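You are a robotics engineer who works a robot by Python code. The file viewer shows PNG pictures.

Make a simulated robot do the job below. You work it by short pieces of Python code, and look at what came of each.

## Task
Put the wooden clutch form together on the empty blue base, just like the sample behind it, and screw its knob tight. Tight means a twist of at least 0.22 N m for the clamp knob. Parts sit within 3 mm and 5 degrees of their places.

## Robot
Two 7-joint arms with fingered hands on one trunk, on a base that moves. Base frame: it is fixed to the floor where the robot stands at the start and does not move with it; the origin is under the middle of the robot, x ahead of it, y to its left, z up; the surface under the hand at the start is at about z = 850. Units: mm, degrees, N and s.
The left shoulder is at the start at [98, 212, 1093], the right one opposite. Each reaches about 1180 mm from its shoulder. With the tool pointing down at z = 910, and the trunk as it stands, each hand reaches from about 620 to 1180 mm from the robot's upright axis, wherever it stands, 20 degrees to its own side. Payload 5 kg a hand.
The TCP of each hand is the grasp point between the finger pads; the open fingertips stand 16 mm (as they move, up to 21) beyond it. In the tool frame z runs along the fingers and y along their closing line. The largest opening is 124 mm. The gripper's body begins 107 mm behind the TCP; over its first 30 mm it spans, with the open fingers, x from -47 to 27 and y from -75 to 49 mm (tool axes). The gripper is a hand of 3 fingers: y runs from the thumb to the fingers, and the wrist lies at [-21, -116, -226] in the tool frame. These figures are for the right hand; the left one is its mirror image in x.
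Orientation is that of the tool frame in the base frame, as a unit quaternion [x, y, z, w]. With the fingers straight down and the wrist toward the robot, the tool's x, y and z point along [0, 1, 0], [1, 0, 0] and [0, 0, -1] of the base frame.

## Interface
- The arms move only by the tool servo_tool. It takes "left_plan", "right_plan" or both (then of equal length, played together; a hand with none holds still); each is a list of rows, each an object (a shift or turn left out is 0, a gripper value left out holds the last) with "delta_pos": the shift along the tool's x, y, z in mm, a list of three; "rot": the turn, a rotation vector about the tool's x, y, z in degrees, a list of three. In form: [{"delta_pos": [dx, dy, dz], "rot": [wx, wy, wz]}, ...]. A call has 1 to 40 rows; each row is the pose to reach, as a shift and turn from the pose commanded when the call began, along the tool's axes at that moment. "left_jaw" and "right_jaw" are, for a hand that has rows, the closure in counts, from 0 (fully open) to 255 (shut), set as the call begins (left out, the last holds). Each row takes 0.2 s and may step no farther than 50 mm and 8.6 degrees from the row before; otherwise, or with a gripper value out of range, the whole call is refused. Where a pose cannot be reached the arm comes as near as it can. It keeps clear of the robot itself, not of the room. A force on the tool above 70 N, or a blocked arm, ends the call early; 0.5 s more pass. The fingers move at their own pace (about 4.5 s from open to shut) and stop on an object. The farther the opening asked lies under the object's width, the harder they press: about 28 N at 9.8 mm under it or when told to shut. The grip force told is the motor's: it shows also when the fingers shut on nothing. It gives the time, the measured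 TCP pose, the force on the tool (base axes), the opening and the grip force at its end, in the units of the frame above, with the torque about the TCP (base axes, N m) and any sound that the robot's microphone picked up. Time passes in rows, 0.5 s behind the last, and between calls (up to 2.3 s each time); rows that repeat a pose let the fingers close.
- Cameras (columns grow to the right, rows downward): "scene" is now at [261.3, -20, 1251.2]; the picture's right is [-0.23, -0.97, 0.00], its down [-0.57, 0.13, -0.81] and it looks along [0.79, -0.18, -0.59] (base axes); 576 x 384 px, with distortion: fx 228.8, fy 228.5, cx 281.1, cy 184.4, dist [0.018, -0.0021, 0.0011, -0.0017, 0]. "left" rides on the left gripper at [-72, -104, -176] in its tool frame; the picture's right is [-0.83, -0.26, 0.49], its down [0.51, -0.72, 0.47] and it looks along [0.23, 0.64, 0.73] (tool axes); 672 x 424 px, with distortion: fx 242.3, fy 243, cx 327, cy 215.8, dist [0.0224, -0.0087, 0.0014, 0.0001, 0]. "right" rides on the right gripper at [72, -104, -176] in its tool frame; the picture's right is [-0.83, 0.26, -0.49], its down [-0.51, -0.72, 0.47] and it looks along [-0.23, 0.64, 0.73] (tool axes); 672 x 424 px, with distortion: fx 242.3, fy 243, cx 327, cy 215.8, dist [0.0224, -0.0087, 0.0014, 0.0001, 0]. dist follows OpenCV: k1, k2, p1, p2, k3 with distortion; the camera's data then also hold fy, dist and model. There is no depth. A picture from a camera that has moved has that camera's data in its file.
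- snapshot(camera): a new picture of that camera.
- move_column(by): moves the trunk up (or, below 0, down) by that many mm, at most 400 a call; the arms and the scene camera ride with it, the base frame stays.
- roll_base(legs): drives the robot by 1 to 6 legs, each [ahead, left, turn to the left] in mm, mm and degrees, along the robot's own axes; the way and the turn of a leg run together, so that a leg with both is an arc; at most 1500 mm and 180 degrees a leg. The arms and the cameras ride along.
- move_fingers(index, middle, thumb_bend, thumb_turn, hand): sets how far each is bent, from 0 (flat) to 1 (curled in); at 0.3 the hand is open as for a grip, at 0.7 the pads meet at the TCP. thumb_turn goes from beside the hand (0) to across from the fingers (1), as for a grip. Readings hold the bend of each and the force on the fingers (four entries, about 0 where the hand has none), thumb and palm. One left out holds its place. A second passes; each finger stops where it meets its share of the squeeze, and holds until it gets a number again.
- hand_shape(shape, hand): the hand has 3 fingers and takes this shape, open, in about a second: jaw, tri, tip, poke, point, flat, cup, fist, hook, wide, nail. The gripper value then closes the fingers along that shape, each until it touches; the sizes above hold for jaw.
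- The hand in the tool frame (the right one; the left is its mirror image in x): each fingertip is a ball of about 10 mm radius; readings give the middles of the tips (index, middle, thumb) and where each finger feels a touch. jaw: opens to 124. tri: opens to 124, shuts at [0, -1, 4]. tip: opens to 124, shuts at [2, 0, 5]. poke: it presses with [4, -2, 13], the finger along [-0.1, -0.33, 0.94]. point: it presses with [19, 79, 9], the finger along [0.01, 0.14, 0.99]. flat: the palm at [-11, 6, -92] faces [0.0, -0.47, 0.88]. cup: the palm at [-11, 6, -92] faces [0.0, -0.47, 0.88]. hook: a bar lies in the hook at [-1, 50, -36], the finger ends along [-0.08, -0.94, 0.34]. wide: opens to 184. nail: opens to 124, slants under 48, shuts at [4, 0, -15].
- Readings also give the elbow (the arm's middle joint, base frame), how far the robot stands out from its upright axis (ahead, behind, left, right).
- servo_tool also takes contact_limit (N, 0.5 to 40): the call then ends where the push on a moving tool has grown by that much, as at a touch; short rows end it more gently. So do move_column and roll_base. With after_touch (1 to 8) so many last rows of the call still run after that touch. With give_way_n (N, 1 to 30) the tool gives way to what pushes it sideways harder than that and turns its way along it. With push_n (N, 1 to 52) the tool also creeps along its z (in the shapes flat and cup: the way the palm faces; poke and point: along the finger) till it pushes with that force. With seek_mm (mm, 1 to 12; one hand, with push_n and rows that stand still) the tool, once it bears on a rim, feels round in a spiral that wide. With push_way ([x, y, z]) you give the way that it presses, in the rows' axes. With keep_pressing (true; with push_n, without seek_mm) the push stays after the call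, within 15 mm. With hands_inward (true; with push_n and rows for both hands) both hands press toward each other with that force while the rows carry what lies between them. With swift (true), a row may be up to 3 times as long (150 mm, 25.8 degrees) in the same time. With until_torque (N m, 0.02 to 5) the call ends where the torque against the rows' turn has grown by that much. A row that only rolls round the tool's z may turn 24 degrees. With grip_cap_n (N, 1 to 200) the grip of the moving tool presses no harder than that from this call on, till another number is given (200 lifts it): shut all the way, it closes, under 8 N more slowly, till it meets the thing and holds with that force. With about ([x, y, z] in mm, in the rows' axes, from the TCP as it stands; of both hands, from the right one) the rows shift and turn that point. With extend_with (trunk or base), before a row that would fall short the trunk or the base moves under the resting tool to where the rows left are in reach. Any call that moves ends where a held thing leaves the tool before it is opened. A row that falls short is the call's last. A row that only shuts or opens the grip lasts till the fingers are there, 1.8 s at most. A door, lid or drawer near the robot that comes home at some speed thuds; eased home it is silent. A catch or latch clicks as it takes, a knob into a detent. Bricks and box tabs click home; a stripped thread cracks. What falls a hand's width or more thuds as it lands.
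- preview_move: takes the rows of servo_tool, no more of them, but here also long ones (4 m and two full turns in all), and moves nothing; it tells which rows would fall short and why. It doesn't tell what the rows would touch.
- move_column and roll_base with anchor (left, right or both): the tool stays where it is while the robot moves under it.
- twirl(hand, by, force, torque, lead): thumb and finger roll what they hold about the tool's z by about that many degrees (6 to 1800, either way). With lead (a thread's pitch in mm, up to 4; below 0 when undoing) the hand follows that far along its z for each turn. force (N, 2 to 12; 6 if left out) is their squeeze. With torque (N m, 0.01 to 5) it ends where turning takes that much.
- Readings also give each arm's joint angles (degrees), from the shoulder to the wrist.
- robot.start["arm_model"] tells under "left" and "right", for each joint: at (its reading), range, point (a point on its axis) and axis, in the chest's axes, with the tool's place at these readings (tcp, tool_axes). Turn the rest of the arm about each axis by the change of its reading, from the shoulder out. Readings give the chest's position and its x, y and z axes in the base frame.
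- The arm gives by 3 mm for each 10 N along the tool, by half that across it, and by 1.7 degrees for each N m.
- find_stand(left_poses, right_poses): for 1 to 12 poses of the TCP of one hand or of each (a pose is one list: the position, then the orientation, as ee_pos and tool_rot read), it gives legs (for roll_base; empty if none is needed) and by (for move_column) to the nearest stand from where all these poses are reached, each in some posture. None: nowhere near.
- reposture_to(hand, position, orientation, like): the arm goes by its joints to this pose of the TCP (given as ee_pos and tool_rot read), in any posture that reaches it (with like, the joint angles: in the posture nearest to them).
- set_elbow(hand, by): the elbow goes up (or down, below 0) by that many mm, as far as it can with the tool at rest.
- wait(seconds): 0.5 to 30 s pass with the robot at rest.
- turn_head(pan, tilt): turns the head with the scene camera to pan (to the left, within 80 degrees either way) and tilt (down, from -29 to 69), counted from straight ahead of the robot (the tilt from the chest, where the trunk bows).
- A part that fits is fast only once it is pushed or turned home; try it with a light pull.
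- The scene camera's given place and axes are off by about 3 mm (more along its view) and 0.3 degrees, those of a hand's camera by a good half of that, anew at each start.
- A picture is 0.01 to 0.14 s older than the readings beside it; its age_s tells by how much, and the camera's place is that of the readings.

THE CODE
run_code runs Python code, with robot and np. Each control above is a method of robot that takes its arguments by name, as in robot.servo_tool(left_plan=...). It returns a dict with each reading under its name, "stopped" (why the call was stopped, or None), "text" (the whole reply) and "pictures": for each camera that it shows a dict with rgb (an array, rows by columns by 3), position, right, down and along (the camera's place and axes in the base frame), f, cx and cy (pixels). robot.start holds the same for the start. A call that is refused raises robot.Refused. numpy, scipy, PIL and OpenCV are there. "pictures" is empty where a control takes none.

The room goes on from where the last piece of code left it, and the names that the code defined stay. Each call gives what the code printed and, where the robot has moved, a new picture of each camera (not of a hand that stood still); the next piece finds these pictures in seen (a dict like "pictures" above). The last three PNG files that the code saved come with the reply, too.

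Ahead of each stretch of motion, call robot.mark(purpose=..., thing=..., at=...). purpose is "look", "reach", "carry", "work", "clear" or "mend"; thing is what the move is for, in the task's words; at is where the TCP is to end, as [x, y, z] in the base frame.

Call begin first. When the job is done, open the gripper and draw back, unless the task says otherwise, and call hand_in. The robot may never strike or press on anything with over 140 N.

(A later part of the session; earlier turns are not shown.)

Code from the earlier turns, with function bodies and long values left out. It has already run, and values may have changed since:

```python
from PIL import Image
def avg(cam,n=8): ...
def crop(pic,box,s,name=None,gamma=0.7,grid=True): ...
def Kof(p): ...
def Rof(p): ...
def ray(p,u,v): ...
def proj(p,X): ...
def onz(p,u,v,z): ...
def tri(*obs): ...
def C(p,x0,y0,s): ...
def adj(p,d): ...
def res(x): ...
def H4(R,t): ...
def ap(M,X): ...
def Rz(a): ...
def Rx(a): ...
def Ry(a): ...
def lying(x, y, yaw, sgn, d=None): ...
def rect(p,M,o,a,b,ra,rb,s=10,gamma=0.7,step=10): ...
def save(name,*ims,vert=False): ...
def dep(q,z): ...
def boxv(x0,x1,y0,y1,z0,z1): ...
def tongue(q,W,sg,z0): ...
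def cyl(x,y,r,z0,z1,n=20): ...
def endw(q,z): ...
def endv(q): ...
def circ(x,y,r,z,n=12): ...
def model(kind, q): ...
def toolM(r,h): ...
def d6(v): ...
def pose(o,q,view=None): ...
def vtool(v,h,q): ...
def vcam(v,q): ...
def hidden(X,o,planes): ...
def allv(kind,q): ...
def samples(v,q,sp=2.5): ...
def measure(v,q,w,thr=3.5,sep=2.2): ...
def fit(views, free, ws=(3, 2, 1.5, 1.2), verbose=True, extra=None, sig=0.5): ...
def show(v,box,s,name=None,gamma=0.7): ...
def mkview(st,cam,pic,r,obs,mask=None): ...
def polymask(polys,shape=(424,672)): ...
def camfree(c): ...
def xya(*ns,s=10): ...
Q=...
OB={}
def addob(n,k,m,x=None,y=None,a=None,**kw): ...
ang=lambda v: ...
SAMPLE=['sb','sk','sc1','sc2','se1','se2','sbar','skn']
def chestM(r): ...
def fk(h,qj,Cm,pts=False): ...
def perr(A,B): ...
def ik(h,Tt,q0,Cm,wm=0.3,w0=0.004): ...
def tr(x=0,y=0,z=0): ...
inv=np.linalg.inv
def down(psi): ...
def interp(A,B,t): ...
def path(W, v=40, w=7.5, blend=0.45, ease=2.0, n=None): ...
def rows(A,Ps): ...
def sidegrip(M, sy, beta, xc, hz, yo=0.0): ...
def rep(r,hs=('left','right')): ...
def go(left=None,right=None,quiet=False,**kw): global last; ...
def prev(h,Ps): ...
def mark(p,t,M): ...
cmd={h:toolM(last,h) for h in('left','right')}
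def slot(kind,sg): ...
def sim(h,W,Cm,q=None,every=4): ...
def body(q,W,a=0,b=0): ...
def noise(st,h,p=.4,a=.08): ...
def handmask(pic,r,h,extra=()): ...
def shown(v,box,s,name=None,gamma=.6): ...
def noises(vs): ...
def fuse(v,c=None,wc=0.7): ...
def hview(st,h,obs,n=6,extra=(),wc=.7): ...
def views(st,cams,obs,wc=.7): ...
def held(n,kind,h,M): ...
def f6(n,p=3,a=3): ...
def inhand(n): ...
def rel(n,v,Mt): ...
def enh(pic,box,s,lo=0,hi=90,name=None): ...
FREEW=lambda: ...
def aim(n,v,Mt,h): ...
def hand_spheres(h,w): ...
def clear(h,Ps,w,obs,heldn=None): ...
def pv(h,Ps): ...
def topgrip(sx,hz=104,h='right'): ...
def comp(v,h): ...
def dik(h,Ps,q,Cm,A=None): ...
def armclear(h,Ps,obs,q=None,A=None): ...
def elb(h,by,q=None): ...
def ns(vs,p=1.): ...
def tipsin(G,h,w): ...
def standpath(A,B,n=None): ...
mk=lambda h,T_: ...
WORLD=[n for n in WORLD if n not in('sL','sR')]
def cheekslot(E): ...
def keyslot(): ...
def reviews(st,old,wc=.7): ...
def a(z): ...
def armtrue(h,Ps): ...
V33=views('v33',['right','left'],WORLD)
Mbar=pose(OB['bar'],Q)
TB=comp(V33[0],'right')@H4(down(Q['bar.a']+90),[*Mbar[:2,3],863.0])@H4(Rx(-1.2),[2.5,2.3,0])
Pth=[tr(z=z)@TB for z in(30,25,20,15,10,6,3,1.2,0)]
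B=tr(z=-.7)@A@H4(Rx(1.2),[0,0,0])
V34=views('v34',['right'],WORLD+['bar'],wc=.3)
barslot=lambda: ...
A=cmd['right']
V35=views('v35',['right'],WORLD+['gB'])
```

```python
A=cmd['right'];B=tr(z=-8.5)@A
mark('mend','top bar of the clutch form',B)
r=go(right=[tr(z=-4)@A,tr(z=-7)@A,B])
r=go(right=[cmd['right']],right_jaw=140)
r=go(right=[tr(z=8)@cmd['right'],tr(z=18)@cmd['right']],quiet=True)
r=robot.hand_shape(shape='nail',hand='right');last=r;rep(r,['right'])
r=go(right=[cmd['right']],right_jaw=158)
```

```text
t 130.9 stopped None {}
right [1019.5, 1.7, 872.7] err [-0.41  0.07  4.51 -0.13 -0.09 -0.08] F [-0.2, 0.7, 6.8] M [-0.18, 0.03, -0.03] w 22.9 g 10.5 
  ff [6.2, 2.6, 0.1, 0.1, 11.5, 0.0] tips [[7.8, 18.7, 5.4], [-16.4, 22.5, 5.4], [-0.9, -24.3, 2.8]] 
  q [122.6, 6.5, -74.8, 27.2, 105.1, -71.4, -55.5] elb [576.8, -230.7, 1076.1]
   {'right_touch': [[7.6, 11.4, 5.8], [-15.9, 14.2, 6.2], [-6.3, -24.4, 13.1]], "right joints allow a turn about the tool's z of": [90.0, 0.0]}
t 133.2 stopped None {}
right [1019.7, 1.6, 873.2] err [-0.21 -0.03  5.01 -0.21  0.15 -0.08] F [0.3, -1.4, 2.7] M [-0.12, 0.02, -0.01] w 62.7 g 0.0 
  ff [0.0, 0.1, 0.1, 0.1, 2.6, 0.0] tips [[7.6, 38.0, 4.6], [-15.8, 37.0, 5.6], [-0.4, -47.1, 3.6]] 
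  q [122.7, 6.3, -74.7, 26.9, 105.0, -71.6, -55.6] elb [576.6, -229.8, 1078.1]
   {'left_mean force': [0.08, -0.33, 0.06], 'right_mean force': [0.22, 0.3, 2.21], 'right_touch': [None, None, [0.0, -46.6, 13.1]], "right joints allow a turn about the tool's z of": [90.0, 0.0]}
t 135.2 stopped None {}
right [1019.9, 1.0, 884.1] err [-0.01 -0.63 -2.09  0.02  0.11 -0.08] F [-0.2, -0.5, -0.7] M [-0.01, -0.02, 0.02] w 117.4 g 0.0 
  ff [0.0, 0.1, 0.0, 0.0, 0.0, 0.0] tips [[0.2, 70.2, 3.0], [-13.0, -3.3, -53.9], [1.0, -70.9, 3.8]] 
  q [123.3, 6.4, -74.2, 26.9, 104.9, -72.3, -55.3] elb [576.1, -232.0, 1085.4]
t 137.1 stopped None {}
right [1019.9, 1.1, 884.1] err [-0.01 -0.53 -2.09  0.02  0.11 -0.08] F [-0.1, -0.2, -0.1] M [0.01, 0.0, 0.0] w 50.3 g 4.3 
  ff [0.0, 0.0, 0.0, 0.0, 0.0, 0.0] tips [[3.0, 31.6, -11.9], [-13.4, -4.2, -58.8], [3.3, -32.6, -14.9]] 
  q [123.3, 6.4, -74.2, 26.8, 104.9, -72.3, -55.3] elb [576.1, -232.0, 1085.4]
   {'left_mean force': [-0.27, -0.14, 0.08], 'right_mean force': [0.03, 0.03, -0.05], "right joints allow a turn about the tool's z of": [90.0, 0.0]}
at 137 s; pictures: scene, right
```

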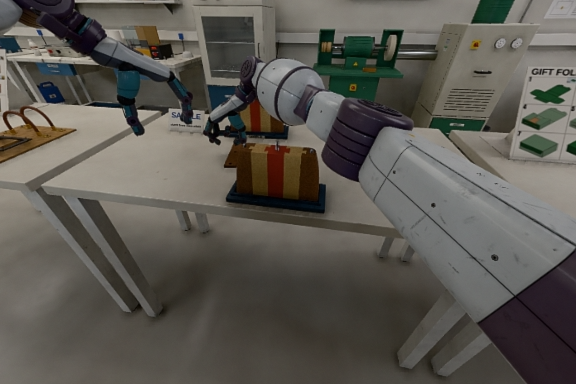

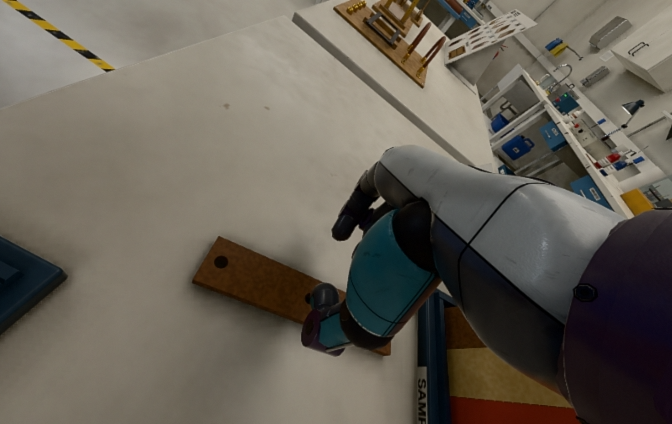

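```python
import inspect
vs=views('v36',['right','scene'],WORLD+['bar'])
print(vs[0].keys())
save(enh(vs[0]['rgb']) if 'rgb' in vs[0] else vs[0]['img'],'a.png') if False else None
a=shown(vs[0],(100,120,520,424),3,'a.png')
print(cmd['right'].round(2))
print({k:last[k] for k in last if k.startswith('right')})
```

```text
v36 right read-cmd [ 0.13 -1.11 -2.01] rot [-0.    0.08 -0.12]
dict_keys(['st', 'cam', 'pic', 'T', 'obs', 'mask', 'r', 'cmd', 'd'])
[[  -0.95    0.32   -0.   1019.91]
 [   0.32    0.95    0.      1.63]
 [   0.     -0.     -1.    886.19]
 [   0.      0.      0.      1.  ]]
{'right_ee_pos': [1019.9, 1.1, 884.1], 'right_tool_rot': [0.162, 0.987, 0.0, -0.001], 'right_wrist_force': [-0.1, -0.2, -0.1], 'right_mean force': [0.03, 0.03, -0.05], 'right_wrist_torque': [0.01, 0.0, 0.0], 'right_grip_width': 50.3, 'right_gripper_force': 4.3, 'right_shape': 'nail', 'right_bend': [0.64, 0.94, 0.45, 1.0], 'right_finger forces': [0.0, 0.0, 0.0, 0.0, 0.0, 0.0], 'right_fingertips': [[3.0, 31.6, -11.9], [-13.4, -4.2, -58.8], [3.3, -32.6, -14.9]], 'right_joint angles': [123.3, 6.4, -74.2, 26.8, 104.9, -72.3, -55.3], 'right_elbow': [576.1, -232.0, 1085.4], "right joints allow a turn about the tool's z of": [90.0, 0.0]}
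at 137 s; pictures: a.png
```

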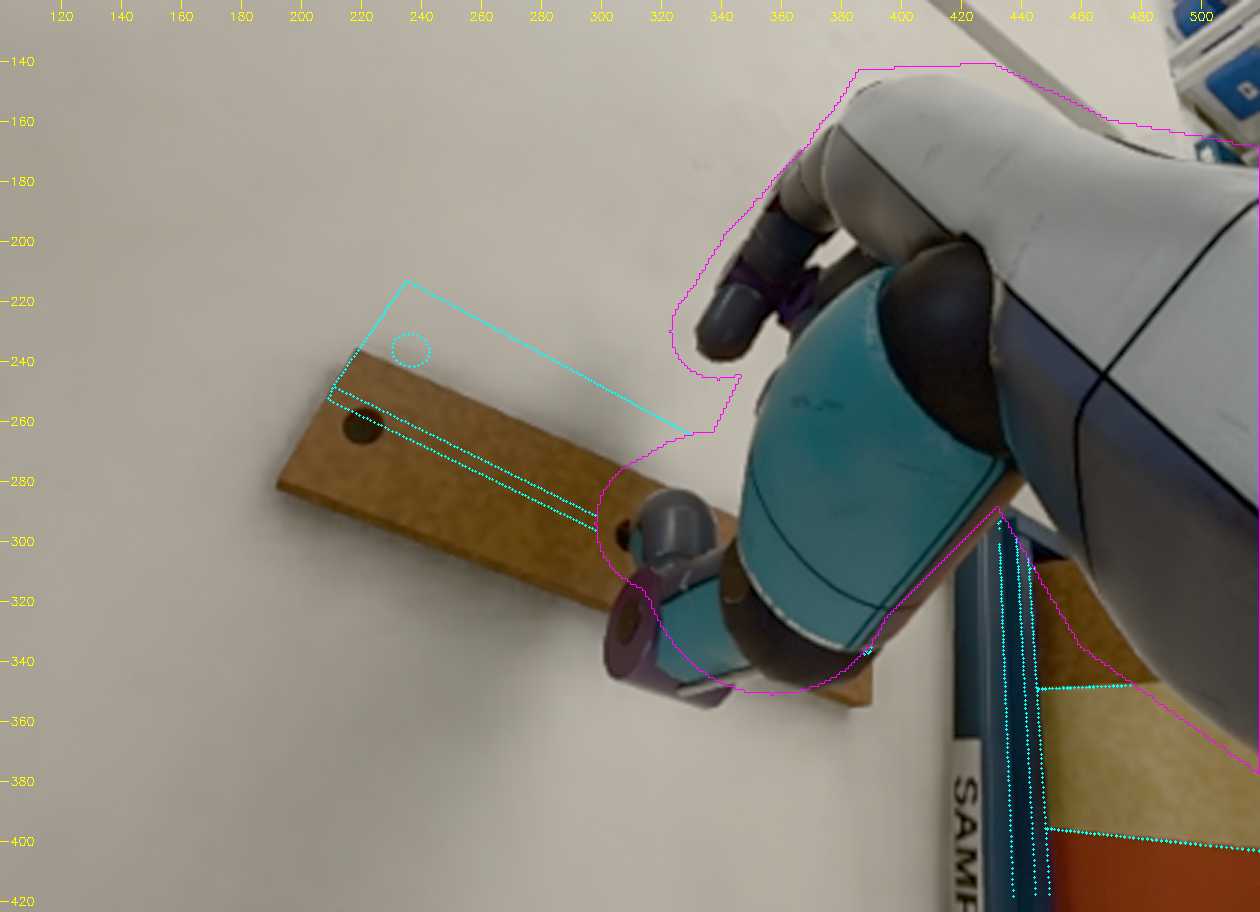

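```python
c=vcam(vs[0],Q)
pts={'c1':(219,235),'c2':(192,279),'h':(221,261.5),'far':(389,352.5),'mid':(310,298)}
P={k:onz(c,*v,860) for k,v in pts.items()}
for k in P: print(k,P[k].round(1))
d=P['far']-P['c2'];print(np.linalg.norm(d),np.degrees(np.arctan2(d[1],d[0])))
an=np.degrees(np.arctan2(d[1],d[0]));ctr=P['h']+d/np.linalg.norm(d)*81.8
print(ctr)
Q['bar.x'],Q['bar.y'],Q['bar.a']=ctr[0],ctr[1],an
vs[0]['mask']=vs[0]['mask']|polymask([(298,310),(298,360),(345,360),(345,310)]) if False else vs[0]['mask']
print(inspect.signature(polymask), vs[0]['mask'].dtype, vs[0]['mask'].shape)
a=shown(vs[0],(100,120,520,424),3,'a.png')
a=shown(vs[1],(150,60,380,260),5,'b.png')
```

```text
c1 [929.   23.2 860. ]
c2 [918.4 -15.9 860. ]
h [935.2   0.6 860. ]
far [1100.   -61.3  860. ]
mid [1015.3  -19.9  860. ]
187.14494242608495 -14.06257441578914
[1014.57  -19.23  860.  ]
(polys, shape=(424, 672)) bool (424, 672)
at 137 s; pictures: a.png, b.png
```

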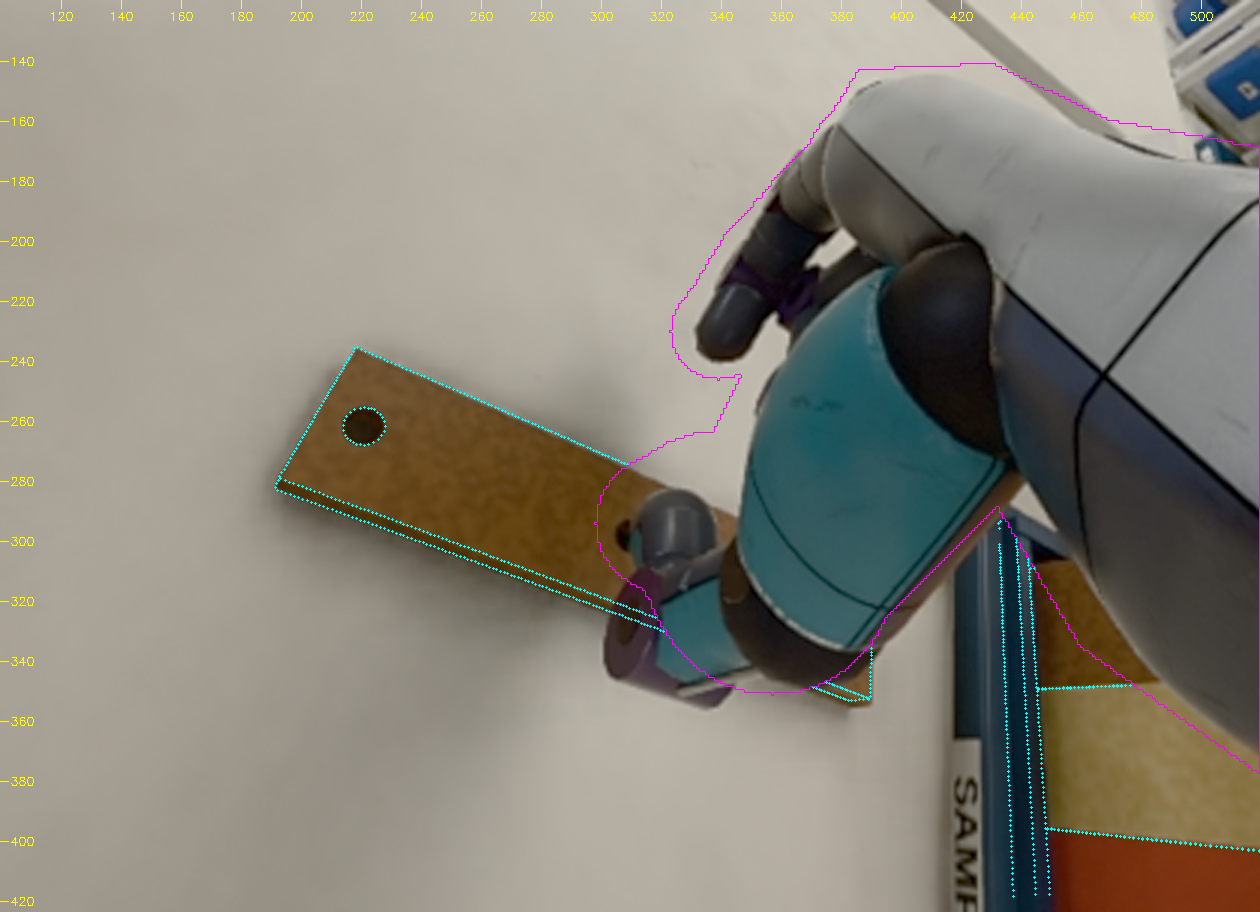

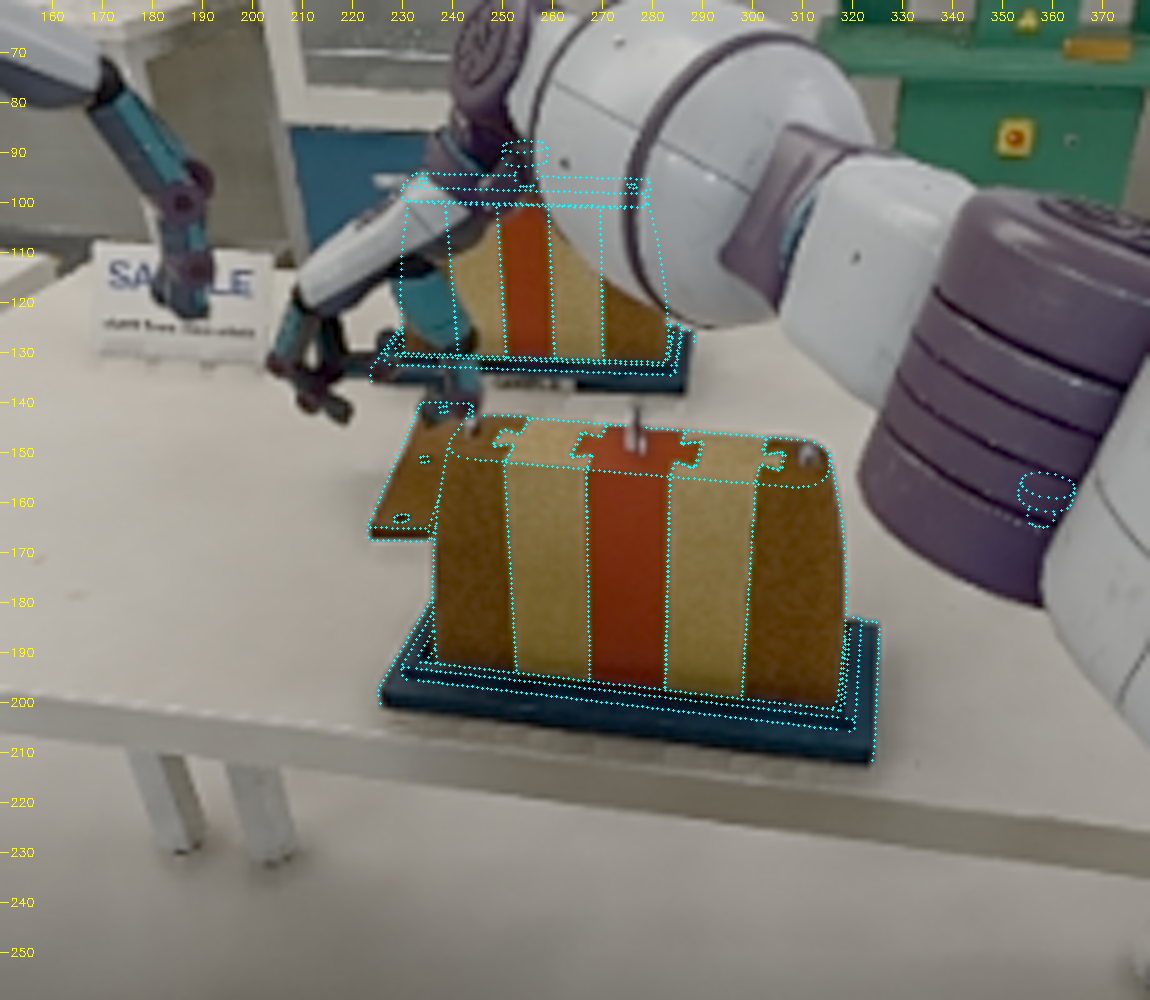

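```python
vs[1]['mask']=polymask([[(200,60),(200,148),(246,148),(250,125),(300,128),(320,145),(320,175),(380,220),(576,384),(576,0),(200,0)]],shape=(384,576))
vs[0]['mask']=vs[0]['mask']|polymask([[(297,305),(297,360),(350,360),(350,305)]])
fit(vs,{**xya('bar',s=10),**ns(vs,1.)})
print([round(Q['bar.'+k],2) for k in 'xya'])
print(vtool(vs[0],'right',Q).round(2))
a=shown(vs[0],(170,200,470,424),4,'a.png')
Mbar=pose(OB['bar'],Q)
psi=Q['bar.a']+90
G=tr(Q['bar.x'],Q['bar.y'],850)@H4(down(psi),[0,0,0])@tr(-3.2,0,0) if down(0).shape==(3,3) else None
print(down(0).shape, G)
```

```text
{'v36r:base': (23, 0.05), 'v36r:sb': (93, 0.16), 'v36r:sk': (28, 0.15), 'v36r:sc2': (40, 0.11), 'v36r:se2': (11, 0.17), 'v36r:bar': (167, 0.1), 'v36s:base': (52, 0.09), 'v36s:sb': (9, 0.14), 'v36s:sk': (2, 0.08), 'v36s:sc1': (3, 0.02), 'v36s:sc2': (1, 0.08), 'v36s:se1': (2, 0.05), 'v36s:E1': (16, 0.11), 'v36s:E2': (24, 0.11), 'v36s:C1': (32, 0.16), 'v36s:C2': (46, 0.1), 'v36s:K': (46, 0.17), 'v36s:bar': (9, 0.09)}
bar.x 1014.07~0.18; bar.y -20.78~0.10; bar.a -14.62~0.05; v36.r0 -0.04~0.20; v36.r1 -0.38~0.04; v36.r2 1.01~0.15; v36.r3 -0.12~0.07; v36.r4 0.03~0.09; v36.r5 -0.00~0.02; v36.s0 0.02~0.46; v36.s1 0.19~0.48; v36.s2 0.11~0.51; v36.s3 -0.01~0.05; v36.s4 0.00~0.04; v36.s5 0.02~0.08
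[1014.07, -20.78, -14.62]
[[  -0.95    0.32   -0.   1019.87]
 [   0.32    0.95    0.      0.92]
 [   0.      0.     -1.    884.58]
 [   0.      0.      0.      1.  ]]
(3, 3) [[  -0.97    0.25    0.   1017.17]
 [   0.25    0.97    0.    -21.59]
 [   0.      0.     -1.    850.  ]
 [   0.      0.      0.      1.  ]]
at 137 s; pictures: a.png
```

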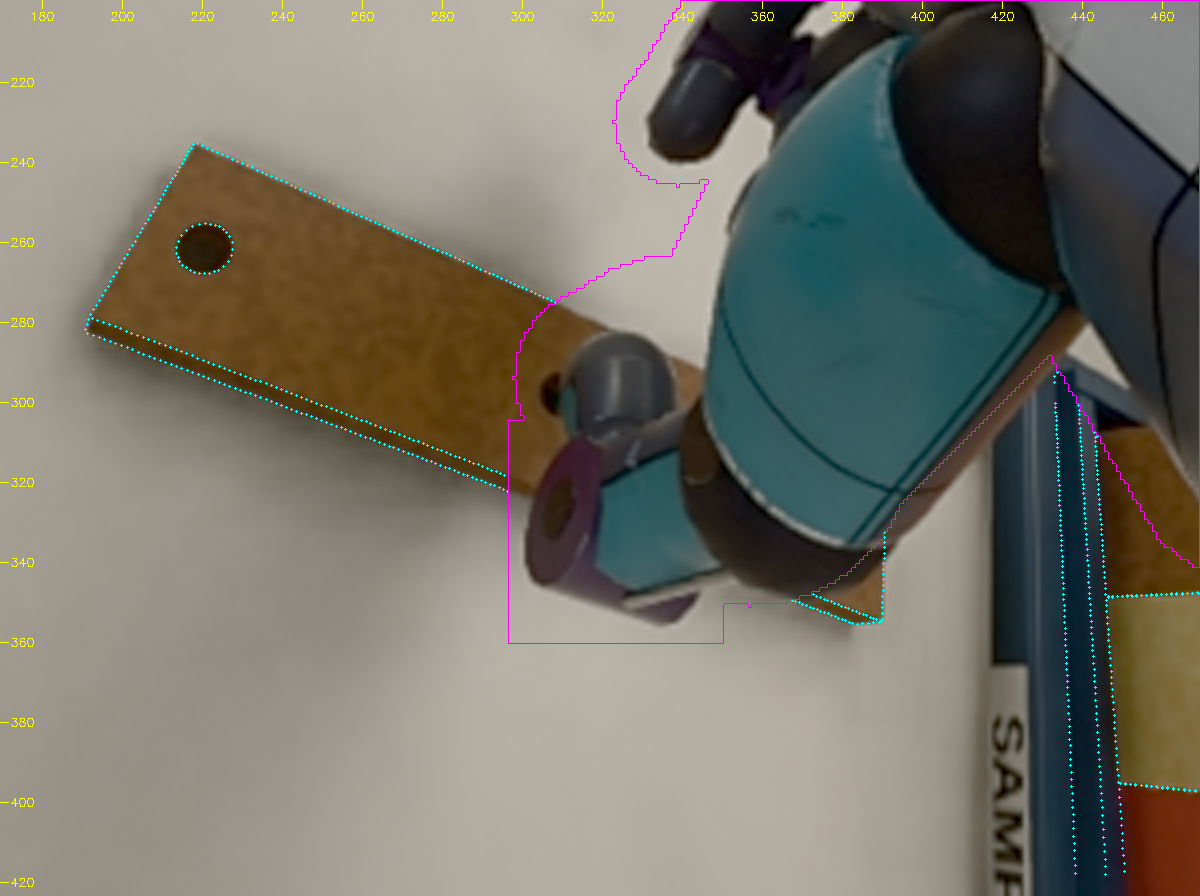

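```python
pl=avg('left',6)
T=cmd['right']
tips=ap(T,np.array(last['right_fingertips']))
uv=proj(pl,tips);print(uv)
Image.fromarray(pl['rgb'].astype(np.uint8)).save('a.png')
u0,v0=uv[:,0].mean(),uv[:,1].mean()
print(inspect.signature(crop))
for z in (860,850,845):
    Gz=tr(0,0,z-850)@G
    pv('right',[Gz]);armtrue('right',[Gz])
    print(np.round(dik('right',[Gz],last['right_joint angles'],chestM(last)),1))
print([ (j['at'],j['range']) for j in robot.start['arm_model']['right']['joints']] if 'joints' in robot.start['arm_model']['right'] else robot.start['arm_model']['right'])
```

```text
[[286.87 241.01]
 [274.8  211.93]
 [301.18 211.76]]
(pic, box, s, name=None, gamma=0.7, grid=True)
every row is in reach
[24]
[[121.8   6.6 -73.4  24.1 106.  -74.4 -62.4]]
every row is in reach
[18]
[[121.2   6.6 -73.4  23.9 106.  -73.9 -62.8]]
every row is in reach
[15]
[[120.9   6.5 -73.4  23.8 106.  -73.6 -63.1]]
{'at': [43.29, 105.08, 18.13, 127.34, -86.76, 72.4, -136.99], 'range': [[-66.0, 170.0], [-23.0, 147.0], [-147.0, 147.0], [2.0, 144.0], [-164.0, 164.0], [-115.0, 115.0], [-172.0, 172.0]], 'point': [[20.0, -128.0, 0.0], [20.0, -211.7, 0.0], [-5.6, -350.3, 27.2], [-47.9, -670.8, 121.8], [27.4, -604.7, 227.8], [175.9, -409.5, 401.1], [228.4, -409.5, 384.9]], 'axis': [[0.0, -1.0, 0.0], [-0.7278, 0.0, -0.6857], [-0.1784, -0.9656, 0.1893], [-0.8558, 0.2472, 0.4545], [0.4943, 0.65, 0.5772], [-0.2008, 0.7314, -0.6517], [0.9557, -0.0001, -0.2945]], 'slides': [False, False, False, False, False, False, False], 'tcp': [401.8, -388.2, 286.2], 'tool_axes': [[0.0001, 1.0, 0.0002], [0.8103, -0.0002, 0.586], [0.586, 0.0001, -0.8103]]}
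at 137 s; pictures: scene, a.png
```

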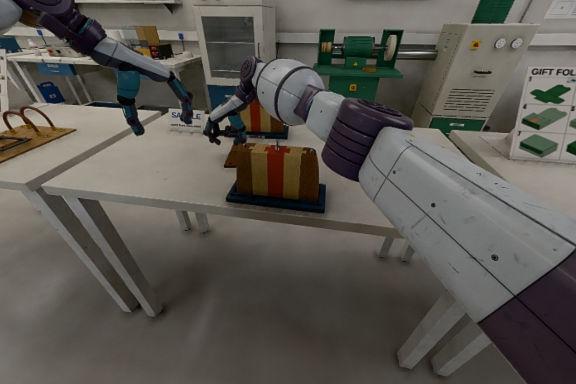

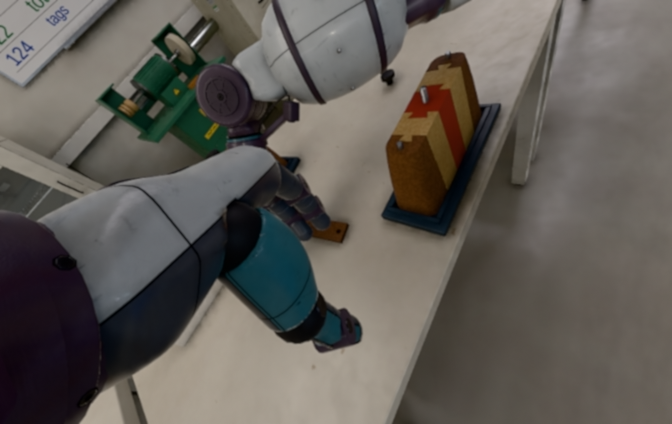

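```python
mid=np.array([3.15,-0.5,-13.4])
def Gn(zc): return H4(down(Q['bar.a']+90)@Rx(-2.4),[Q['bar.x'],Q['bar.y'],zc])@tr(*-mid)
C=comp(vs[0],'right');print(C[:3,3])
Hh=C@Gn(850+25)
Ps=path([cmd['right'],tr(0,0,6)@Hh,Hh],v=12,w=3)
armtrue('right',Ps+[Gn(859)]);pv('right',Ps+[Gn(859)])
mark('reach','top bar',Gn(861))
r=go(right=Ps);rep(r,('right',))
vs=reviews('v37',vs)
fit(vs,{**ns(vs,1.)})
T=vtool(vs[0],'right',Q);tips=np.array(last['right_fingertips'])[[0,2]]
print('tips in bar frame',ap(inv(pose(OB['bar'],Q))@T,tips).round(2))
a=shown(vs[0],(150,160,450,400),4,'a.png')
```

```text
[0.04 0.71 1.61]
[36, 33, 30, 27, 25, 15]
every row is in reach
t 138.5 stopped None {}
right [1017.9, -18.7, 863.5] err [ 0.47  1.14  0.26 -0.08  0.09 -0.08] F [0.0, -0.3, 0.7] M [0.0, -0.03, 0.0] w 48.0 g 0.0 
  ff [0.0, 0.0, 0.1, 0.1, 0.0, 0.1] tips [[3.9, 33.7, -15.0], [-12.9, -3.7, -56.7], [2.1, -33.7, -16.5]] 
  q [121.1, 7.9, -71.6, 26.4, 106.3, -73.4, -62.1] elb [572.3, -244.9, 1067.6]
   {"right joints allow a turn about the tool's z of": [110.0, 0.0]}
t 138.5 stopped None {}
right [1017.9, -18.7, 863.5] err [ 0.47  1.14  0.26 -0.08  0.09 -0.08] F [0.0, -0.3, 0.7] M [0.0, -0.03, 0.0] w 48.0 g 0.0 
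  ff [0.0, 0.0, 0.1, 0.1, 0.0, 0.1] tips [[3.9, 33.7, -15.0], [-12.9, -3.7, -56.7], [2.1, -33.7, -16.5]] 
  q [121.1, 7.9, -71.6, 26.4, 106.3, -73.4, -62.1] elb [572.3, -244.9, 1067.6]
   {"right joints allow a turn about the tool's z of": [110.0, 0.0]}
v37 right read-cmd [0.6  0.44 0.67] rot [ 0.07  0.05 -0.36]
{'v37r:base': (52, 0.12), 'v37r:sb': (80, 0.18), 'v37r:sk': (18, 0.08), 'v37r:sc2': (18, 0.11), 'v37r:bar': (167, 0.08), 'v37s:base': (51, 0.11), 'v37s:sb': (10, 0.12), 'v37s:sk': (2, 0.55), 'v37s:sc1': (3, 0.06), 'v37s:sc2': (1, 0.52), 'v37s:se1': (2, 0.04), 'v37s:E1': (17, 0.17), 'v37s:E2': (25, 0.12), 'v37s:C1': (31, 0.14), 'v37s:C2': (47, 0.09), 'v37s:K': (47, 0.17), 'v37s:bar': (9, 0.06)}
v37.r0 -0.05~0.08; v37.r1 0.47~0.05; v37.r2 0.36~0.09; v37.r3 -0.09~0.06; v37.r4 -0.01~0.05; v37.r5 -0.19~0.02; v37.s0 0.01~0.47; v37.s1 0.22~0.47; v37.s2 0.05~0.51; v37.s3 -0.01~0.05; v37.s4 0.01~0.05; v37.s5 0.02~0.08
tips in bar frame [[ -0.58  35.43  29.64]
 [  1.02 -31.98  28.13]]
at 139 s; pictures: scene, right, a.png
```

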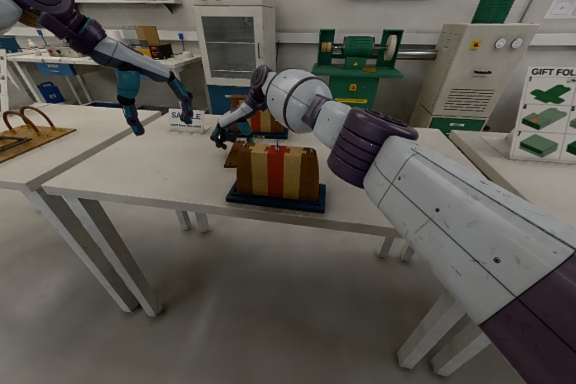

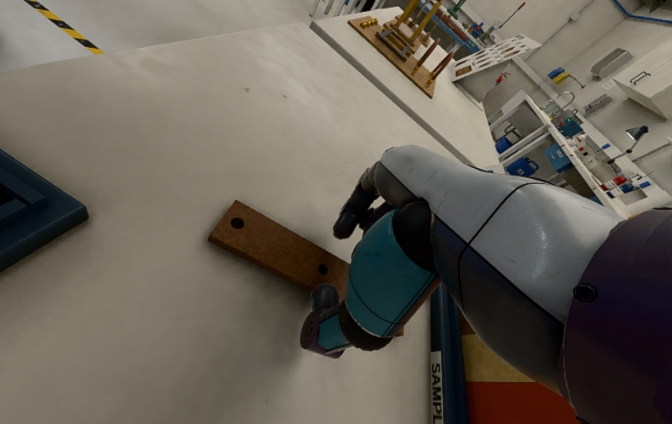

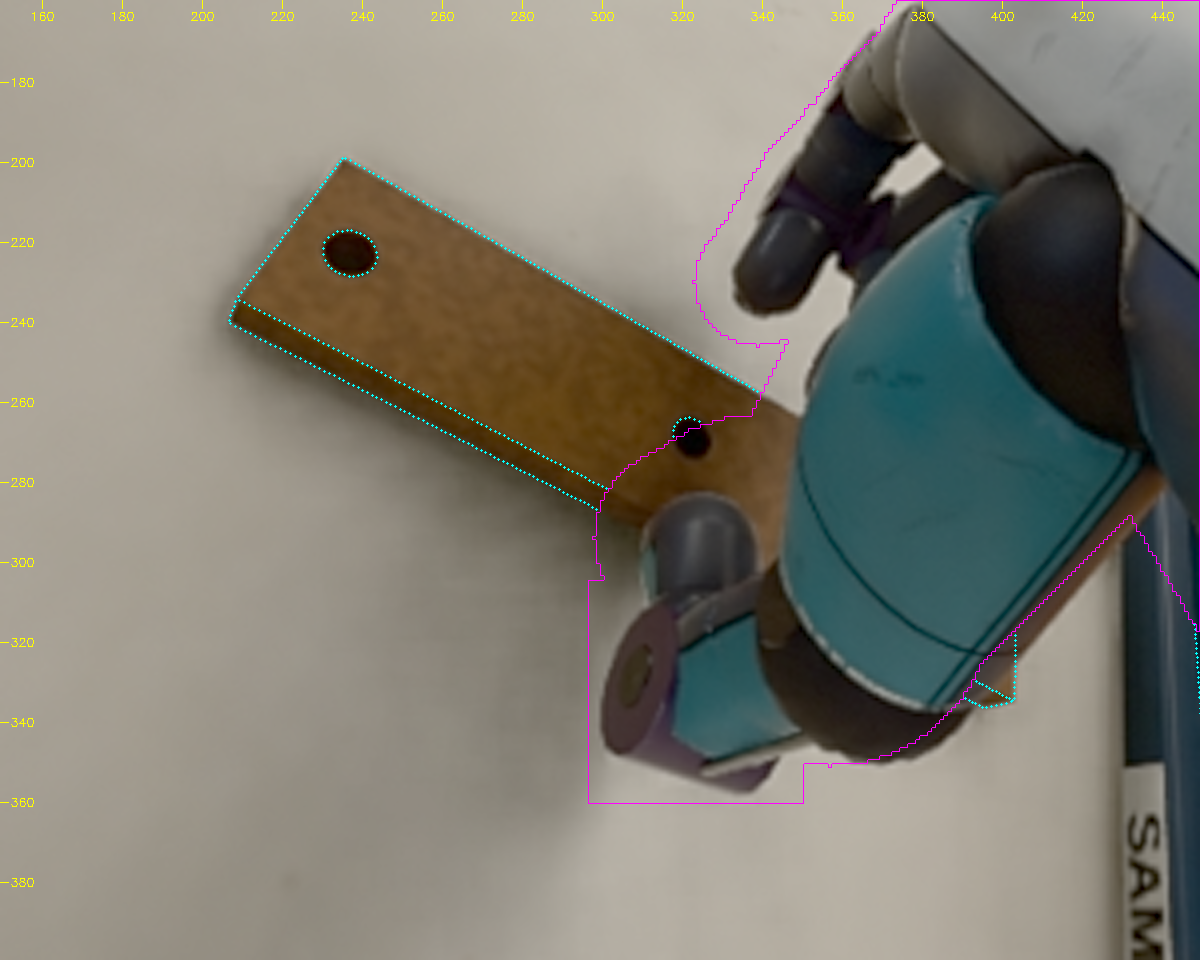

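```python
mid=np.array([3.1,-0.25,-14.6])
def Gn(zc): return H4(down(Q['bar.a']+90)@Rx(-2.0),[Q['bar.x'],Q['bar.y'],zc])@tr(*-mid)
Tv=vtool(vs[0],'right',Q)
A=lambda M:M@inv(Tv)@vs[0]['cmd']
Ps=[A(Gn(z)) for z in (873.5,869.5,866,863.5,861.5,860,858.5,857)]
r=go(right=Ps,contact_limit=3)
print(r['text'])
vs=reviews('v38',vs)
fit(vs,{**ns(vs,1.)})
T=vtool(vs[0],'right',Q);tips=np.array(last['right_fingertips'])[[0,2]]
print('tips in bar frame',ap(inv(pose(OB['bar'],Q))@T,np.vstack([tips,mid])).round(2))
a=shown(vs[0],(230,170,410,330),6,'a.png')
```

```text
t 140.8 stopped stopped in row 8 (right hand): the force on the tool changed by as much as was asked; the commanded pose now lies on the row's line, as far along as the tool got {}
right [1017.5, -20.7, 846.5] err [0. 0. 0. 0. 0. 0.] F [0.4, -0.3, 0.9] M [-0.04, 0.05, 0.04] w 47.1 g 0.1 
  ff [0.0, 0.0, 0.1, 0.0, 1.2, 0.0] tips [[3.9, 33.7, -15.0], [-12.9, -3.7, -56.7], [3.1, -33.8, -15.7]] 
  q [120.2, 7.2, -71.3, 25.0, 105.6, -73.4, -63.7] elb [573.5, -237.5, 1058.3]
   {'right_touch': [None, None, [2.6, -33.9, -5.3]], "right joints allow a turn about the tool's z of": [120.0, 0.0], 'stopped in row 8 (right hand)': "the force on the tool changed by as much as was asked; the commanded pose now lies on the row's line, as far along as the tool got"}
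time: 140.8
left_ee_pos: [828.7, 132.3, 1049.9]
left_tool_rot: [0.97, 0.242, 0.0, 0.002]
left_wrist_force: [0.6, -0.2, 0.5]
left_wrist_torque: [0.02, -0.02, 0.01]
left_grip_width: 86.1
left_gripper_force: 0.0
left_shape: jaw
left_bend: [0.42, 0.43, 0.43, 0.99]
left_finger forces: [0.0, 0.0, 0.0, 0.0, 0.1, 0.0]
left_fingertips: [[-7.8, 51.8, 5.3], [15.2, 51.9, 5.5], [-0.1, -54.3, 3.6]]
left_joint angles: [137.6, 44.0, -86.0, 86.7, 109.7, -67.3, -19.1]
left_elbow: [458.4, 517.8, 1173.4]
right_ee_pos: [1017.5, -20.7, 846.5]
right_tool_rot: [0.124, 0.992, 0.017, 0.003]
right_wrist_force: [0.4, -0.3, 0.9]
right_wrist_torque: [-0.04, 0.05, 0.04]
right_grip_width: 47.1
right_gripper_force: 0.1
right_shape: nail
right_bend: [0.64, 0.93, 0.45, 1.0]
right_finger forces: [0.0, 0.0, 0.1, 0.0, 1.2, 0.0]
right_fingertips: [[3.9, 33.7, -15.0], [-12.9, -3.7, -56.7], [3.1, -33.8, -15.7]]
right_touch: [-, -, [2.6, -33.9, -5.3]]
right_joint angles: [120.2, 7.2, -71.3, 25.0, 105.6, -73.4, -63.7]
right_elbow: [573.5, -237.5, 1058.3]
right joints allow a turn about the tool's z of: [120.0, 0.0]
trunk travel left (down, up): [-283.0, 280.0]
robot x, y, heading: [-0.7, -0.2, 0.2]
stands out: [1066.0, 296.0, 602.0, 324.0]
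chest position: [80.3, 0.0, 1105.9]
chest axes: [[0.8115, 0.0, -0.5844], [0.0, 1.0, 0.0], [0.5844, 0.0, 0.8115]]
head pan, tilt: [-13.2, 36.0]
stopped in row 8 (right hand): the force on the tool changed by as much as was asked; the commanded pose now lies on the row's line, as far along as the tool got
v38 right read-cmd [ 0.46 -0.49 -0.72] rot [-0.13  0.14 -0.06]
{'v38r:base': (41, 0.05), 'v38r:sb': (53, 0.2), 'v38r:sk': (12, 0.09), 'v38r:sc2': (12, 0.2), 'v38r:bar': (178, 0.1), 'v38s:base': (51, 0.09), 'v38s:sb': (9, 0.14), 'v38s:sk': (3, 0.04), 'v38s:sc1': (3, 0.06), 'v38s:sc2': (1, 0.25), 'v38s:se1': (2, 0.06), 'v38s:E1': (16, 0.1), 'v38s:E2': (21, 0.1), 'v38s:C1': (31, 0.15), 'v38s:C2': (47, 0.08), 'v38s:K': (47, 0.16), 'v38s:bar': (10, 0.11)}
v38.r0 -0.10~0.07; v38.r1 -0.87~0.06; v38.r2 1.04~0.08; v38.r3 -0.07~0.07; v38.r4 0.03~0.05; v38.r5 -0.03~0.02; v38.s0 0.08~0.46; v38.s1 0.19~0.48; v38.s2 0.07~0.51; v38.s3 -0.01~0.05; v38.s4 -0.00~0.04; v38.s5 0.00~0.07
tips in bar frame [[ -0.52  33.17  11.35]
 [  0.69 -34.31   9.84]
 [  0.49  -0.74   9.84]]
at 141 s; pictures: scene, right, a.png
```

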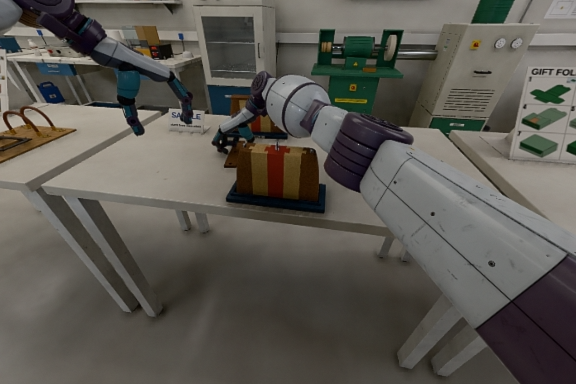

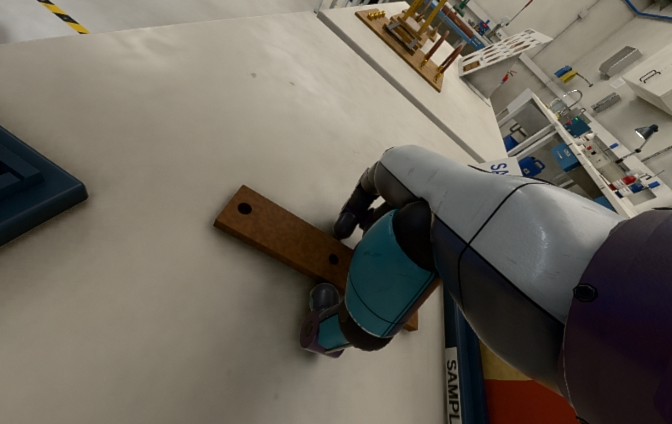

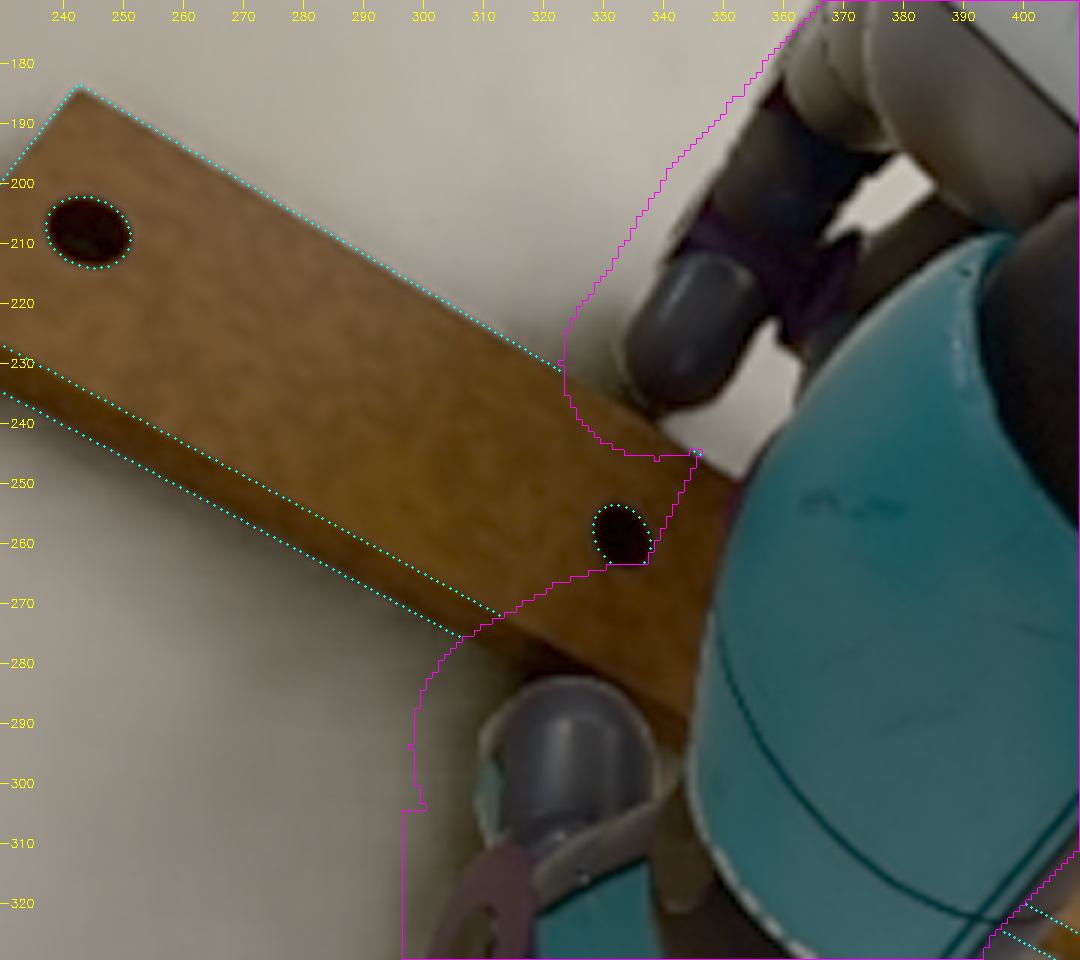

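```python
P0=cmd['right']@tr(3,-33.8,-5.3)@H4(Rx(1.0),[0,0,0])@tr(-3,33.8,5.3)
r=go(right=[P0]*7,right_jaw=255,grip_cap_n=6,push_n=3)
vs=reviews('v39',vs)
fit(vs,{**xya('bar',s=3),**ns(vs,1.)})
T=vtool(vs[0],'right',Q);tips=np.array(last['right_fingertips'])[[0,2]]
print('tips in bar frame',ap(inv(pose(OB['bar'],Q))@T,np.vstack([tips,mid])).round(2))
tt=[t for t in last.get('right_touch',[]) if t]
if tt: print('touch',ap(inv(pose(OB['bar'],Q))@T,np.array(tt)).round(2))
a=shown(vs[0],(200,160,420,350),5,'a.png')
```

```text
t 142.6 stopped None {}
right [1017.5, -21.1, 844.3] err [0. 0. 0. 0. 0. 0.] F [0.6, -0.5, 3.3] M [0.08, 0.0, 0.0] w 35.3 g 6.2 
  ff [8.0, 0.0, 0.0, 0.0, 5.8, 0.0] tips [[4.5, 27.6, -14.7], [-13.8, -4.9, -67.6], [3.0, -29.1, -16.3]] 
  q [120.5, 6.8, -71.6, 24.6, 105.0, -73.7, -63.4] elb [574.1, -233.3, 1063.1]
   {'left_mean force': [0.14, -0.01, 0.21], 'right_mean force': [0.53, 0.47, 2.58], 'right_touch': [[5.5, 19.9, -12.3], None, [2.6, -19.7, -14.5]], "right joints allow a turn about the tool's z of": [120.0, 0.0]}
v39 right read-cmd [-0.6  -0.36  0.27] rot [ 0.11  0.02 -0.  ]
{'v39r:base': (43, 0.08), 'v39r:sb': (53, 0.12), 'v39r:sk': (12, 0.21), 'v39r:sc2': (12, 0.27), 'v39r:bar': (174, 0.08), 'v39s:base': (57, 0.1), 'v39s:sb': (10, 0.22), 'v39s:sk': (2, 0.05), 'v39s:sc1': (3, 0.02), 'v39s:sc2': (1, 0.12), 'v39s:se1': (2, 0.02), 'v39s:E1': (17, 0.14), 'v39s:E2': (22, 0.1), 'v39s:C1': (31, 0.13), 'v39s:C2': (47, 0.1), 'v39s:K': (47, 0.17), 'v39s:bar': (10, 0.14)}
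bar.x 1014.20~0.18; bar.y -20.69~0.11; bar.a -13.82~0.06; v39.r0 0.37~0.17; v39.r1 -0.41~0.08; v39.r2 -0.25~0.11; v39.r3 -0.06~0.08; v39.r4 0.06~0.08; v39.r5 -0.07~0.04; v39.s0 0.05~0.47; v39.s1 0.26~0.48; v39.s2 0.10~0.51; v39.s3 -0.00~0.05; v39.s4 0.00~0.05; v39.s5 0.01~0.08
tips in bar frame [[ -1.48  27.25   9.79]
 [ -0.45 -29.48  10.53]
 [ -0.31  -0.61   9.27]]
touch [[ -2.54  19.59   7.27]
 [  0.03 -20.06   8.87]]
at 143 s; pictures: scene, right, a.png
```

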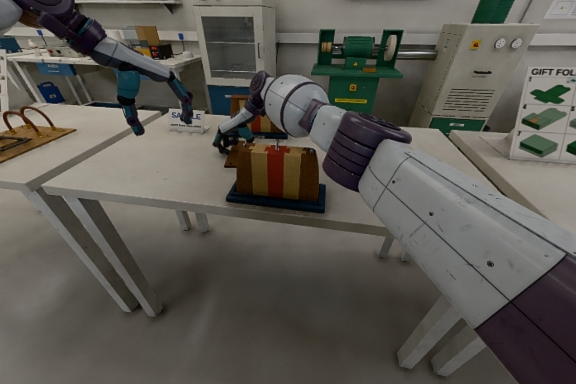

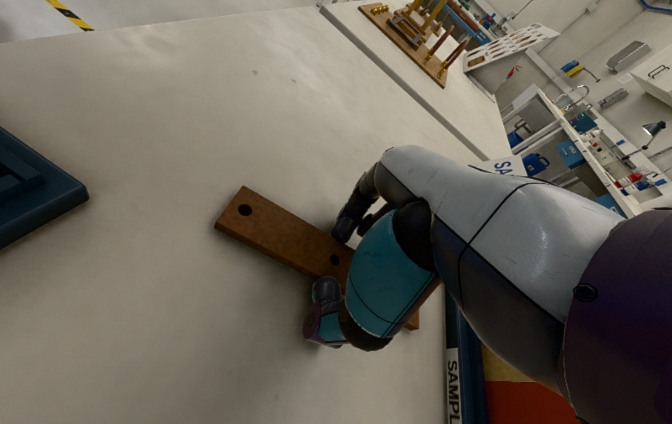

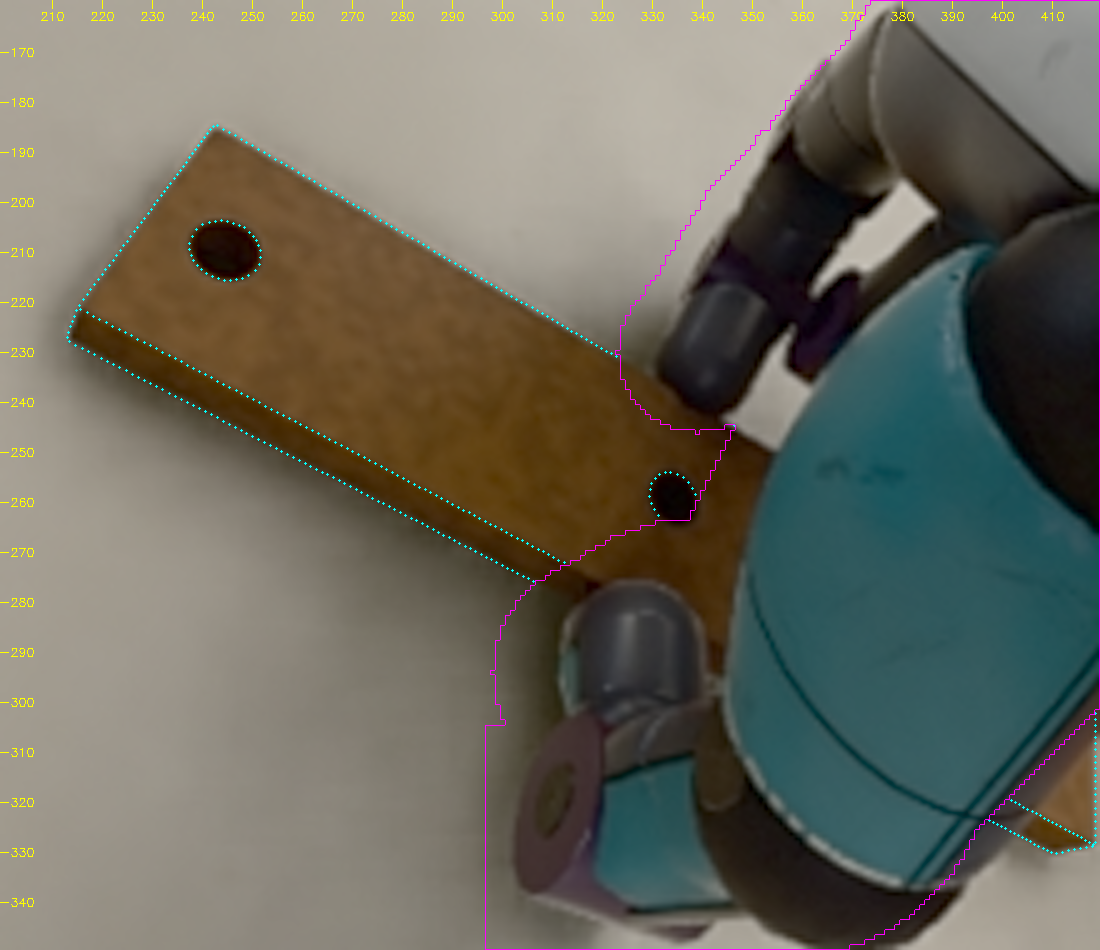

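```python
held('gB','bar','right',inv(T)@pose(OB['bar'],Q))
Mt=barslot()
for k in (0,180):
    Gt=Mt@H4(Rz(k),[0,0,0])@inv(inhand('gB'));print(k,Gt[:3,3].round(1),np.degrees(np.arctan2(Gt[1,1],Gt[0,1])).round(1))
Gt=Mt@inv(inhand('gB'))
mark('carry','top bar',Gt)
c0=cmd['right'].copy()
r=go(right=[tr(0,0,z)@c0 for z in (4,10,16)])
m0,m1=vs[0]['mask'],vs[1]['mask']
vs=views('v40',['right','scene'],WORLD+['gB']);vs[0]['mask']=m0;vs[1]['mask']=m1
fit(vs,{**f6('gB',2,3),**ns(vs,1.)})
a=shown(vs[0],(200,160,420,350),5,'a.png')
```

```text
0 [ 748.1 -122.   985.5] -23.7
180 [ 750.6 -117.   985.5] 156.3
t 143.6 stopped None {}
right [1017.8, -20.7, 859.2] err [ 0.3   0.4  -1.1  -0.01 -0.11 -0.  ] F [0.5, -0.3, -0.4] M [-0.03, 0.01, -0.02] w 34.3 g 5.8 
  ff [5.7, 0.0, 0.1, 0.1, 5.6, 0.0] tips [[4.5, 26.7, -14.1], [-12.3, -3.1, -71.0], [3.5, -28.9, -16.6]] 
  q [121.3, 6.8, -71.2, 24.6, 104.6, -74.5, -62.8] elb [575.7, -231.8, 1069.5]
   {'right_touch': [[4.0, 19.8, -14.4], None, [3.4, -20.4, -14.1]], "right joints allow a turn about the tool's z of": [110.0, 0.0]}
v40 right read-cmd [ 0.39  0.11 -0.89] rot [ 0.11 -0.03  0.03]
{'v40r:base': (57, 0.07), 'v40r:sb': (74, 0.1), 'v40r:sk': (19, 0.24), 'v40r:sc2': (18, 0.22), 'v40r:gB': (172, 0.08), 'v40s:base': (58, 0.12), 'v40s:sb': (10, 0.13), 'v40s:sk': (2, 0.49), 'v40s:sc1': (3, 0.01), 'v40s:sc2': (1, 0.98), 'v40s:se1': (2, 0.06), 'v40s:E1': (16, 0.1), 'v40s:E2': (24, 0.11), 'v40s:C1': (31, 0.14), 'v40s:C2': (47, 0.1), 'v40s:K': (47, 0.16), 'v40s:gB': (12, 0.07)}
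gB.0 0.22~0.07; gB.1 0.04~0.24; gB.2 0.97~0.26; gB.3 -0.09~0.36; gB.4 -0.03~0.26; gB.5 0.51~0.15; v40.r0 0.23~0.18; v40.r1 -0.49~0.07; v40.r2 0.92~0.13; v40.r3 -0.03~0.09; v40.r4 0.01~0.09; v40.r5 -0.03~0.04; v40.s0 0.06~0.47; v40.s1 0.26~0.48; v40.s2 0.09~0.51; v40.s3 0.00~0.05; v40.s4 -0.00~0.05; v40.s5 0.02~0.08
at 144 s; pictures: scene, right, a.png
```

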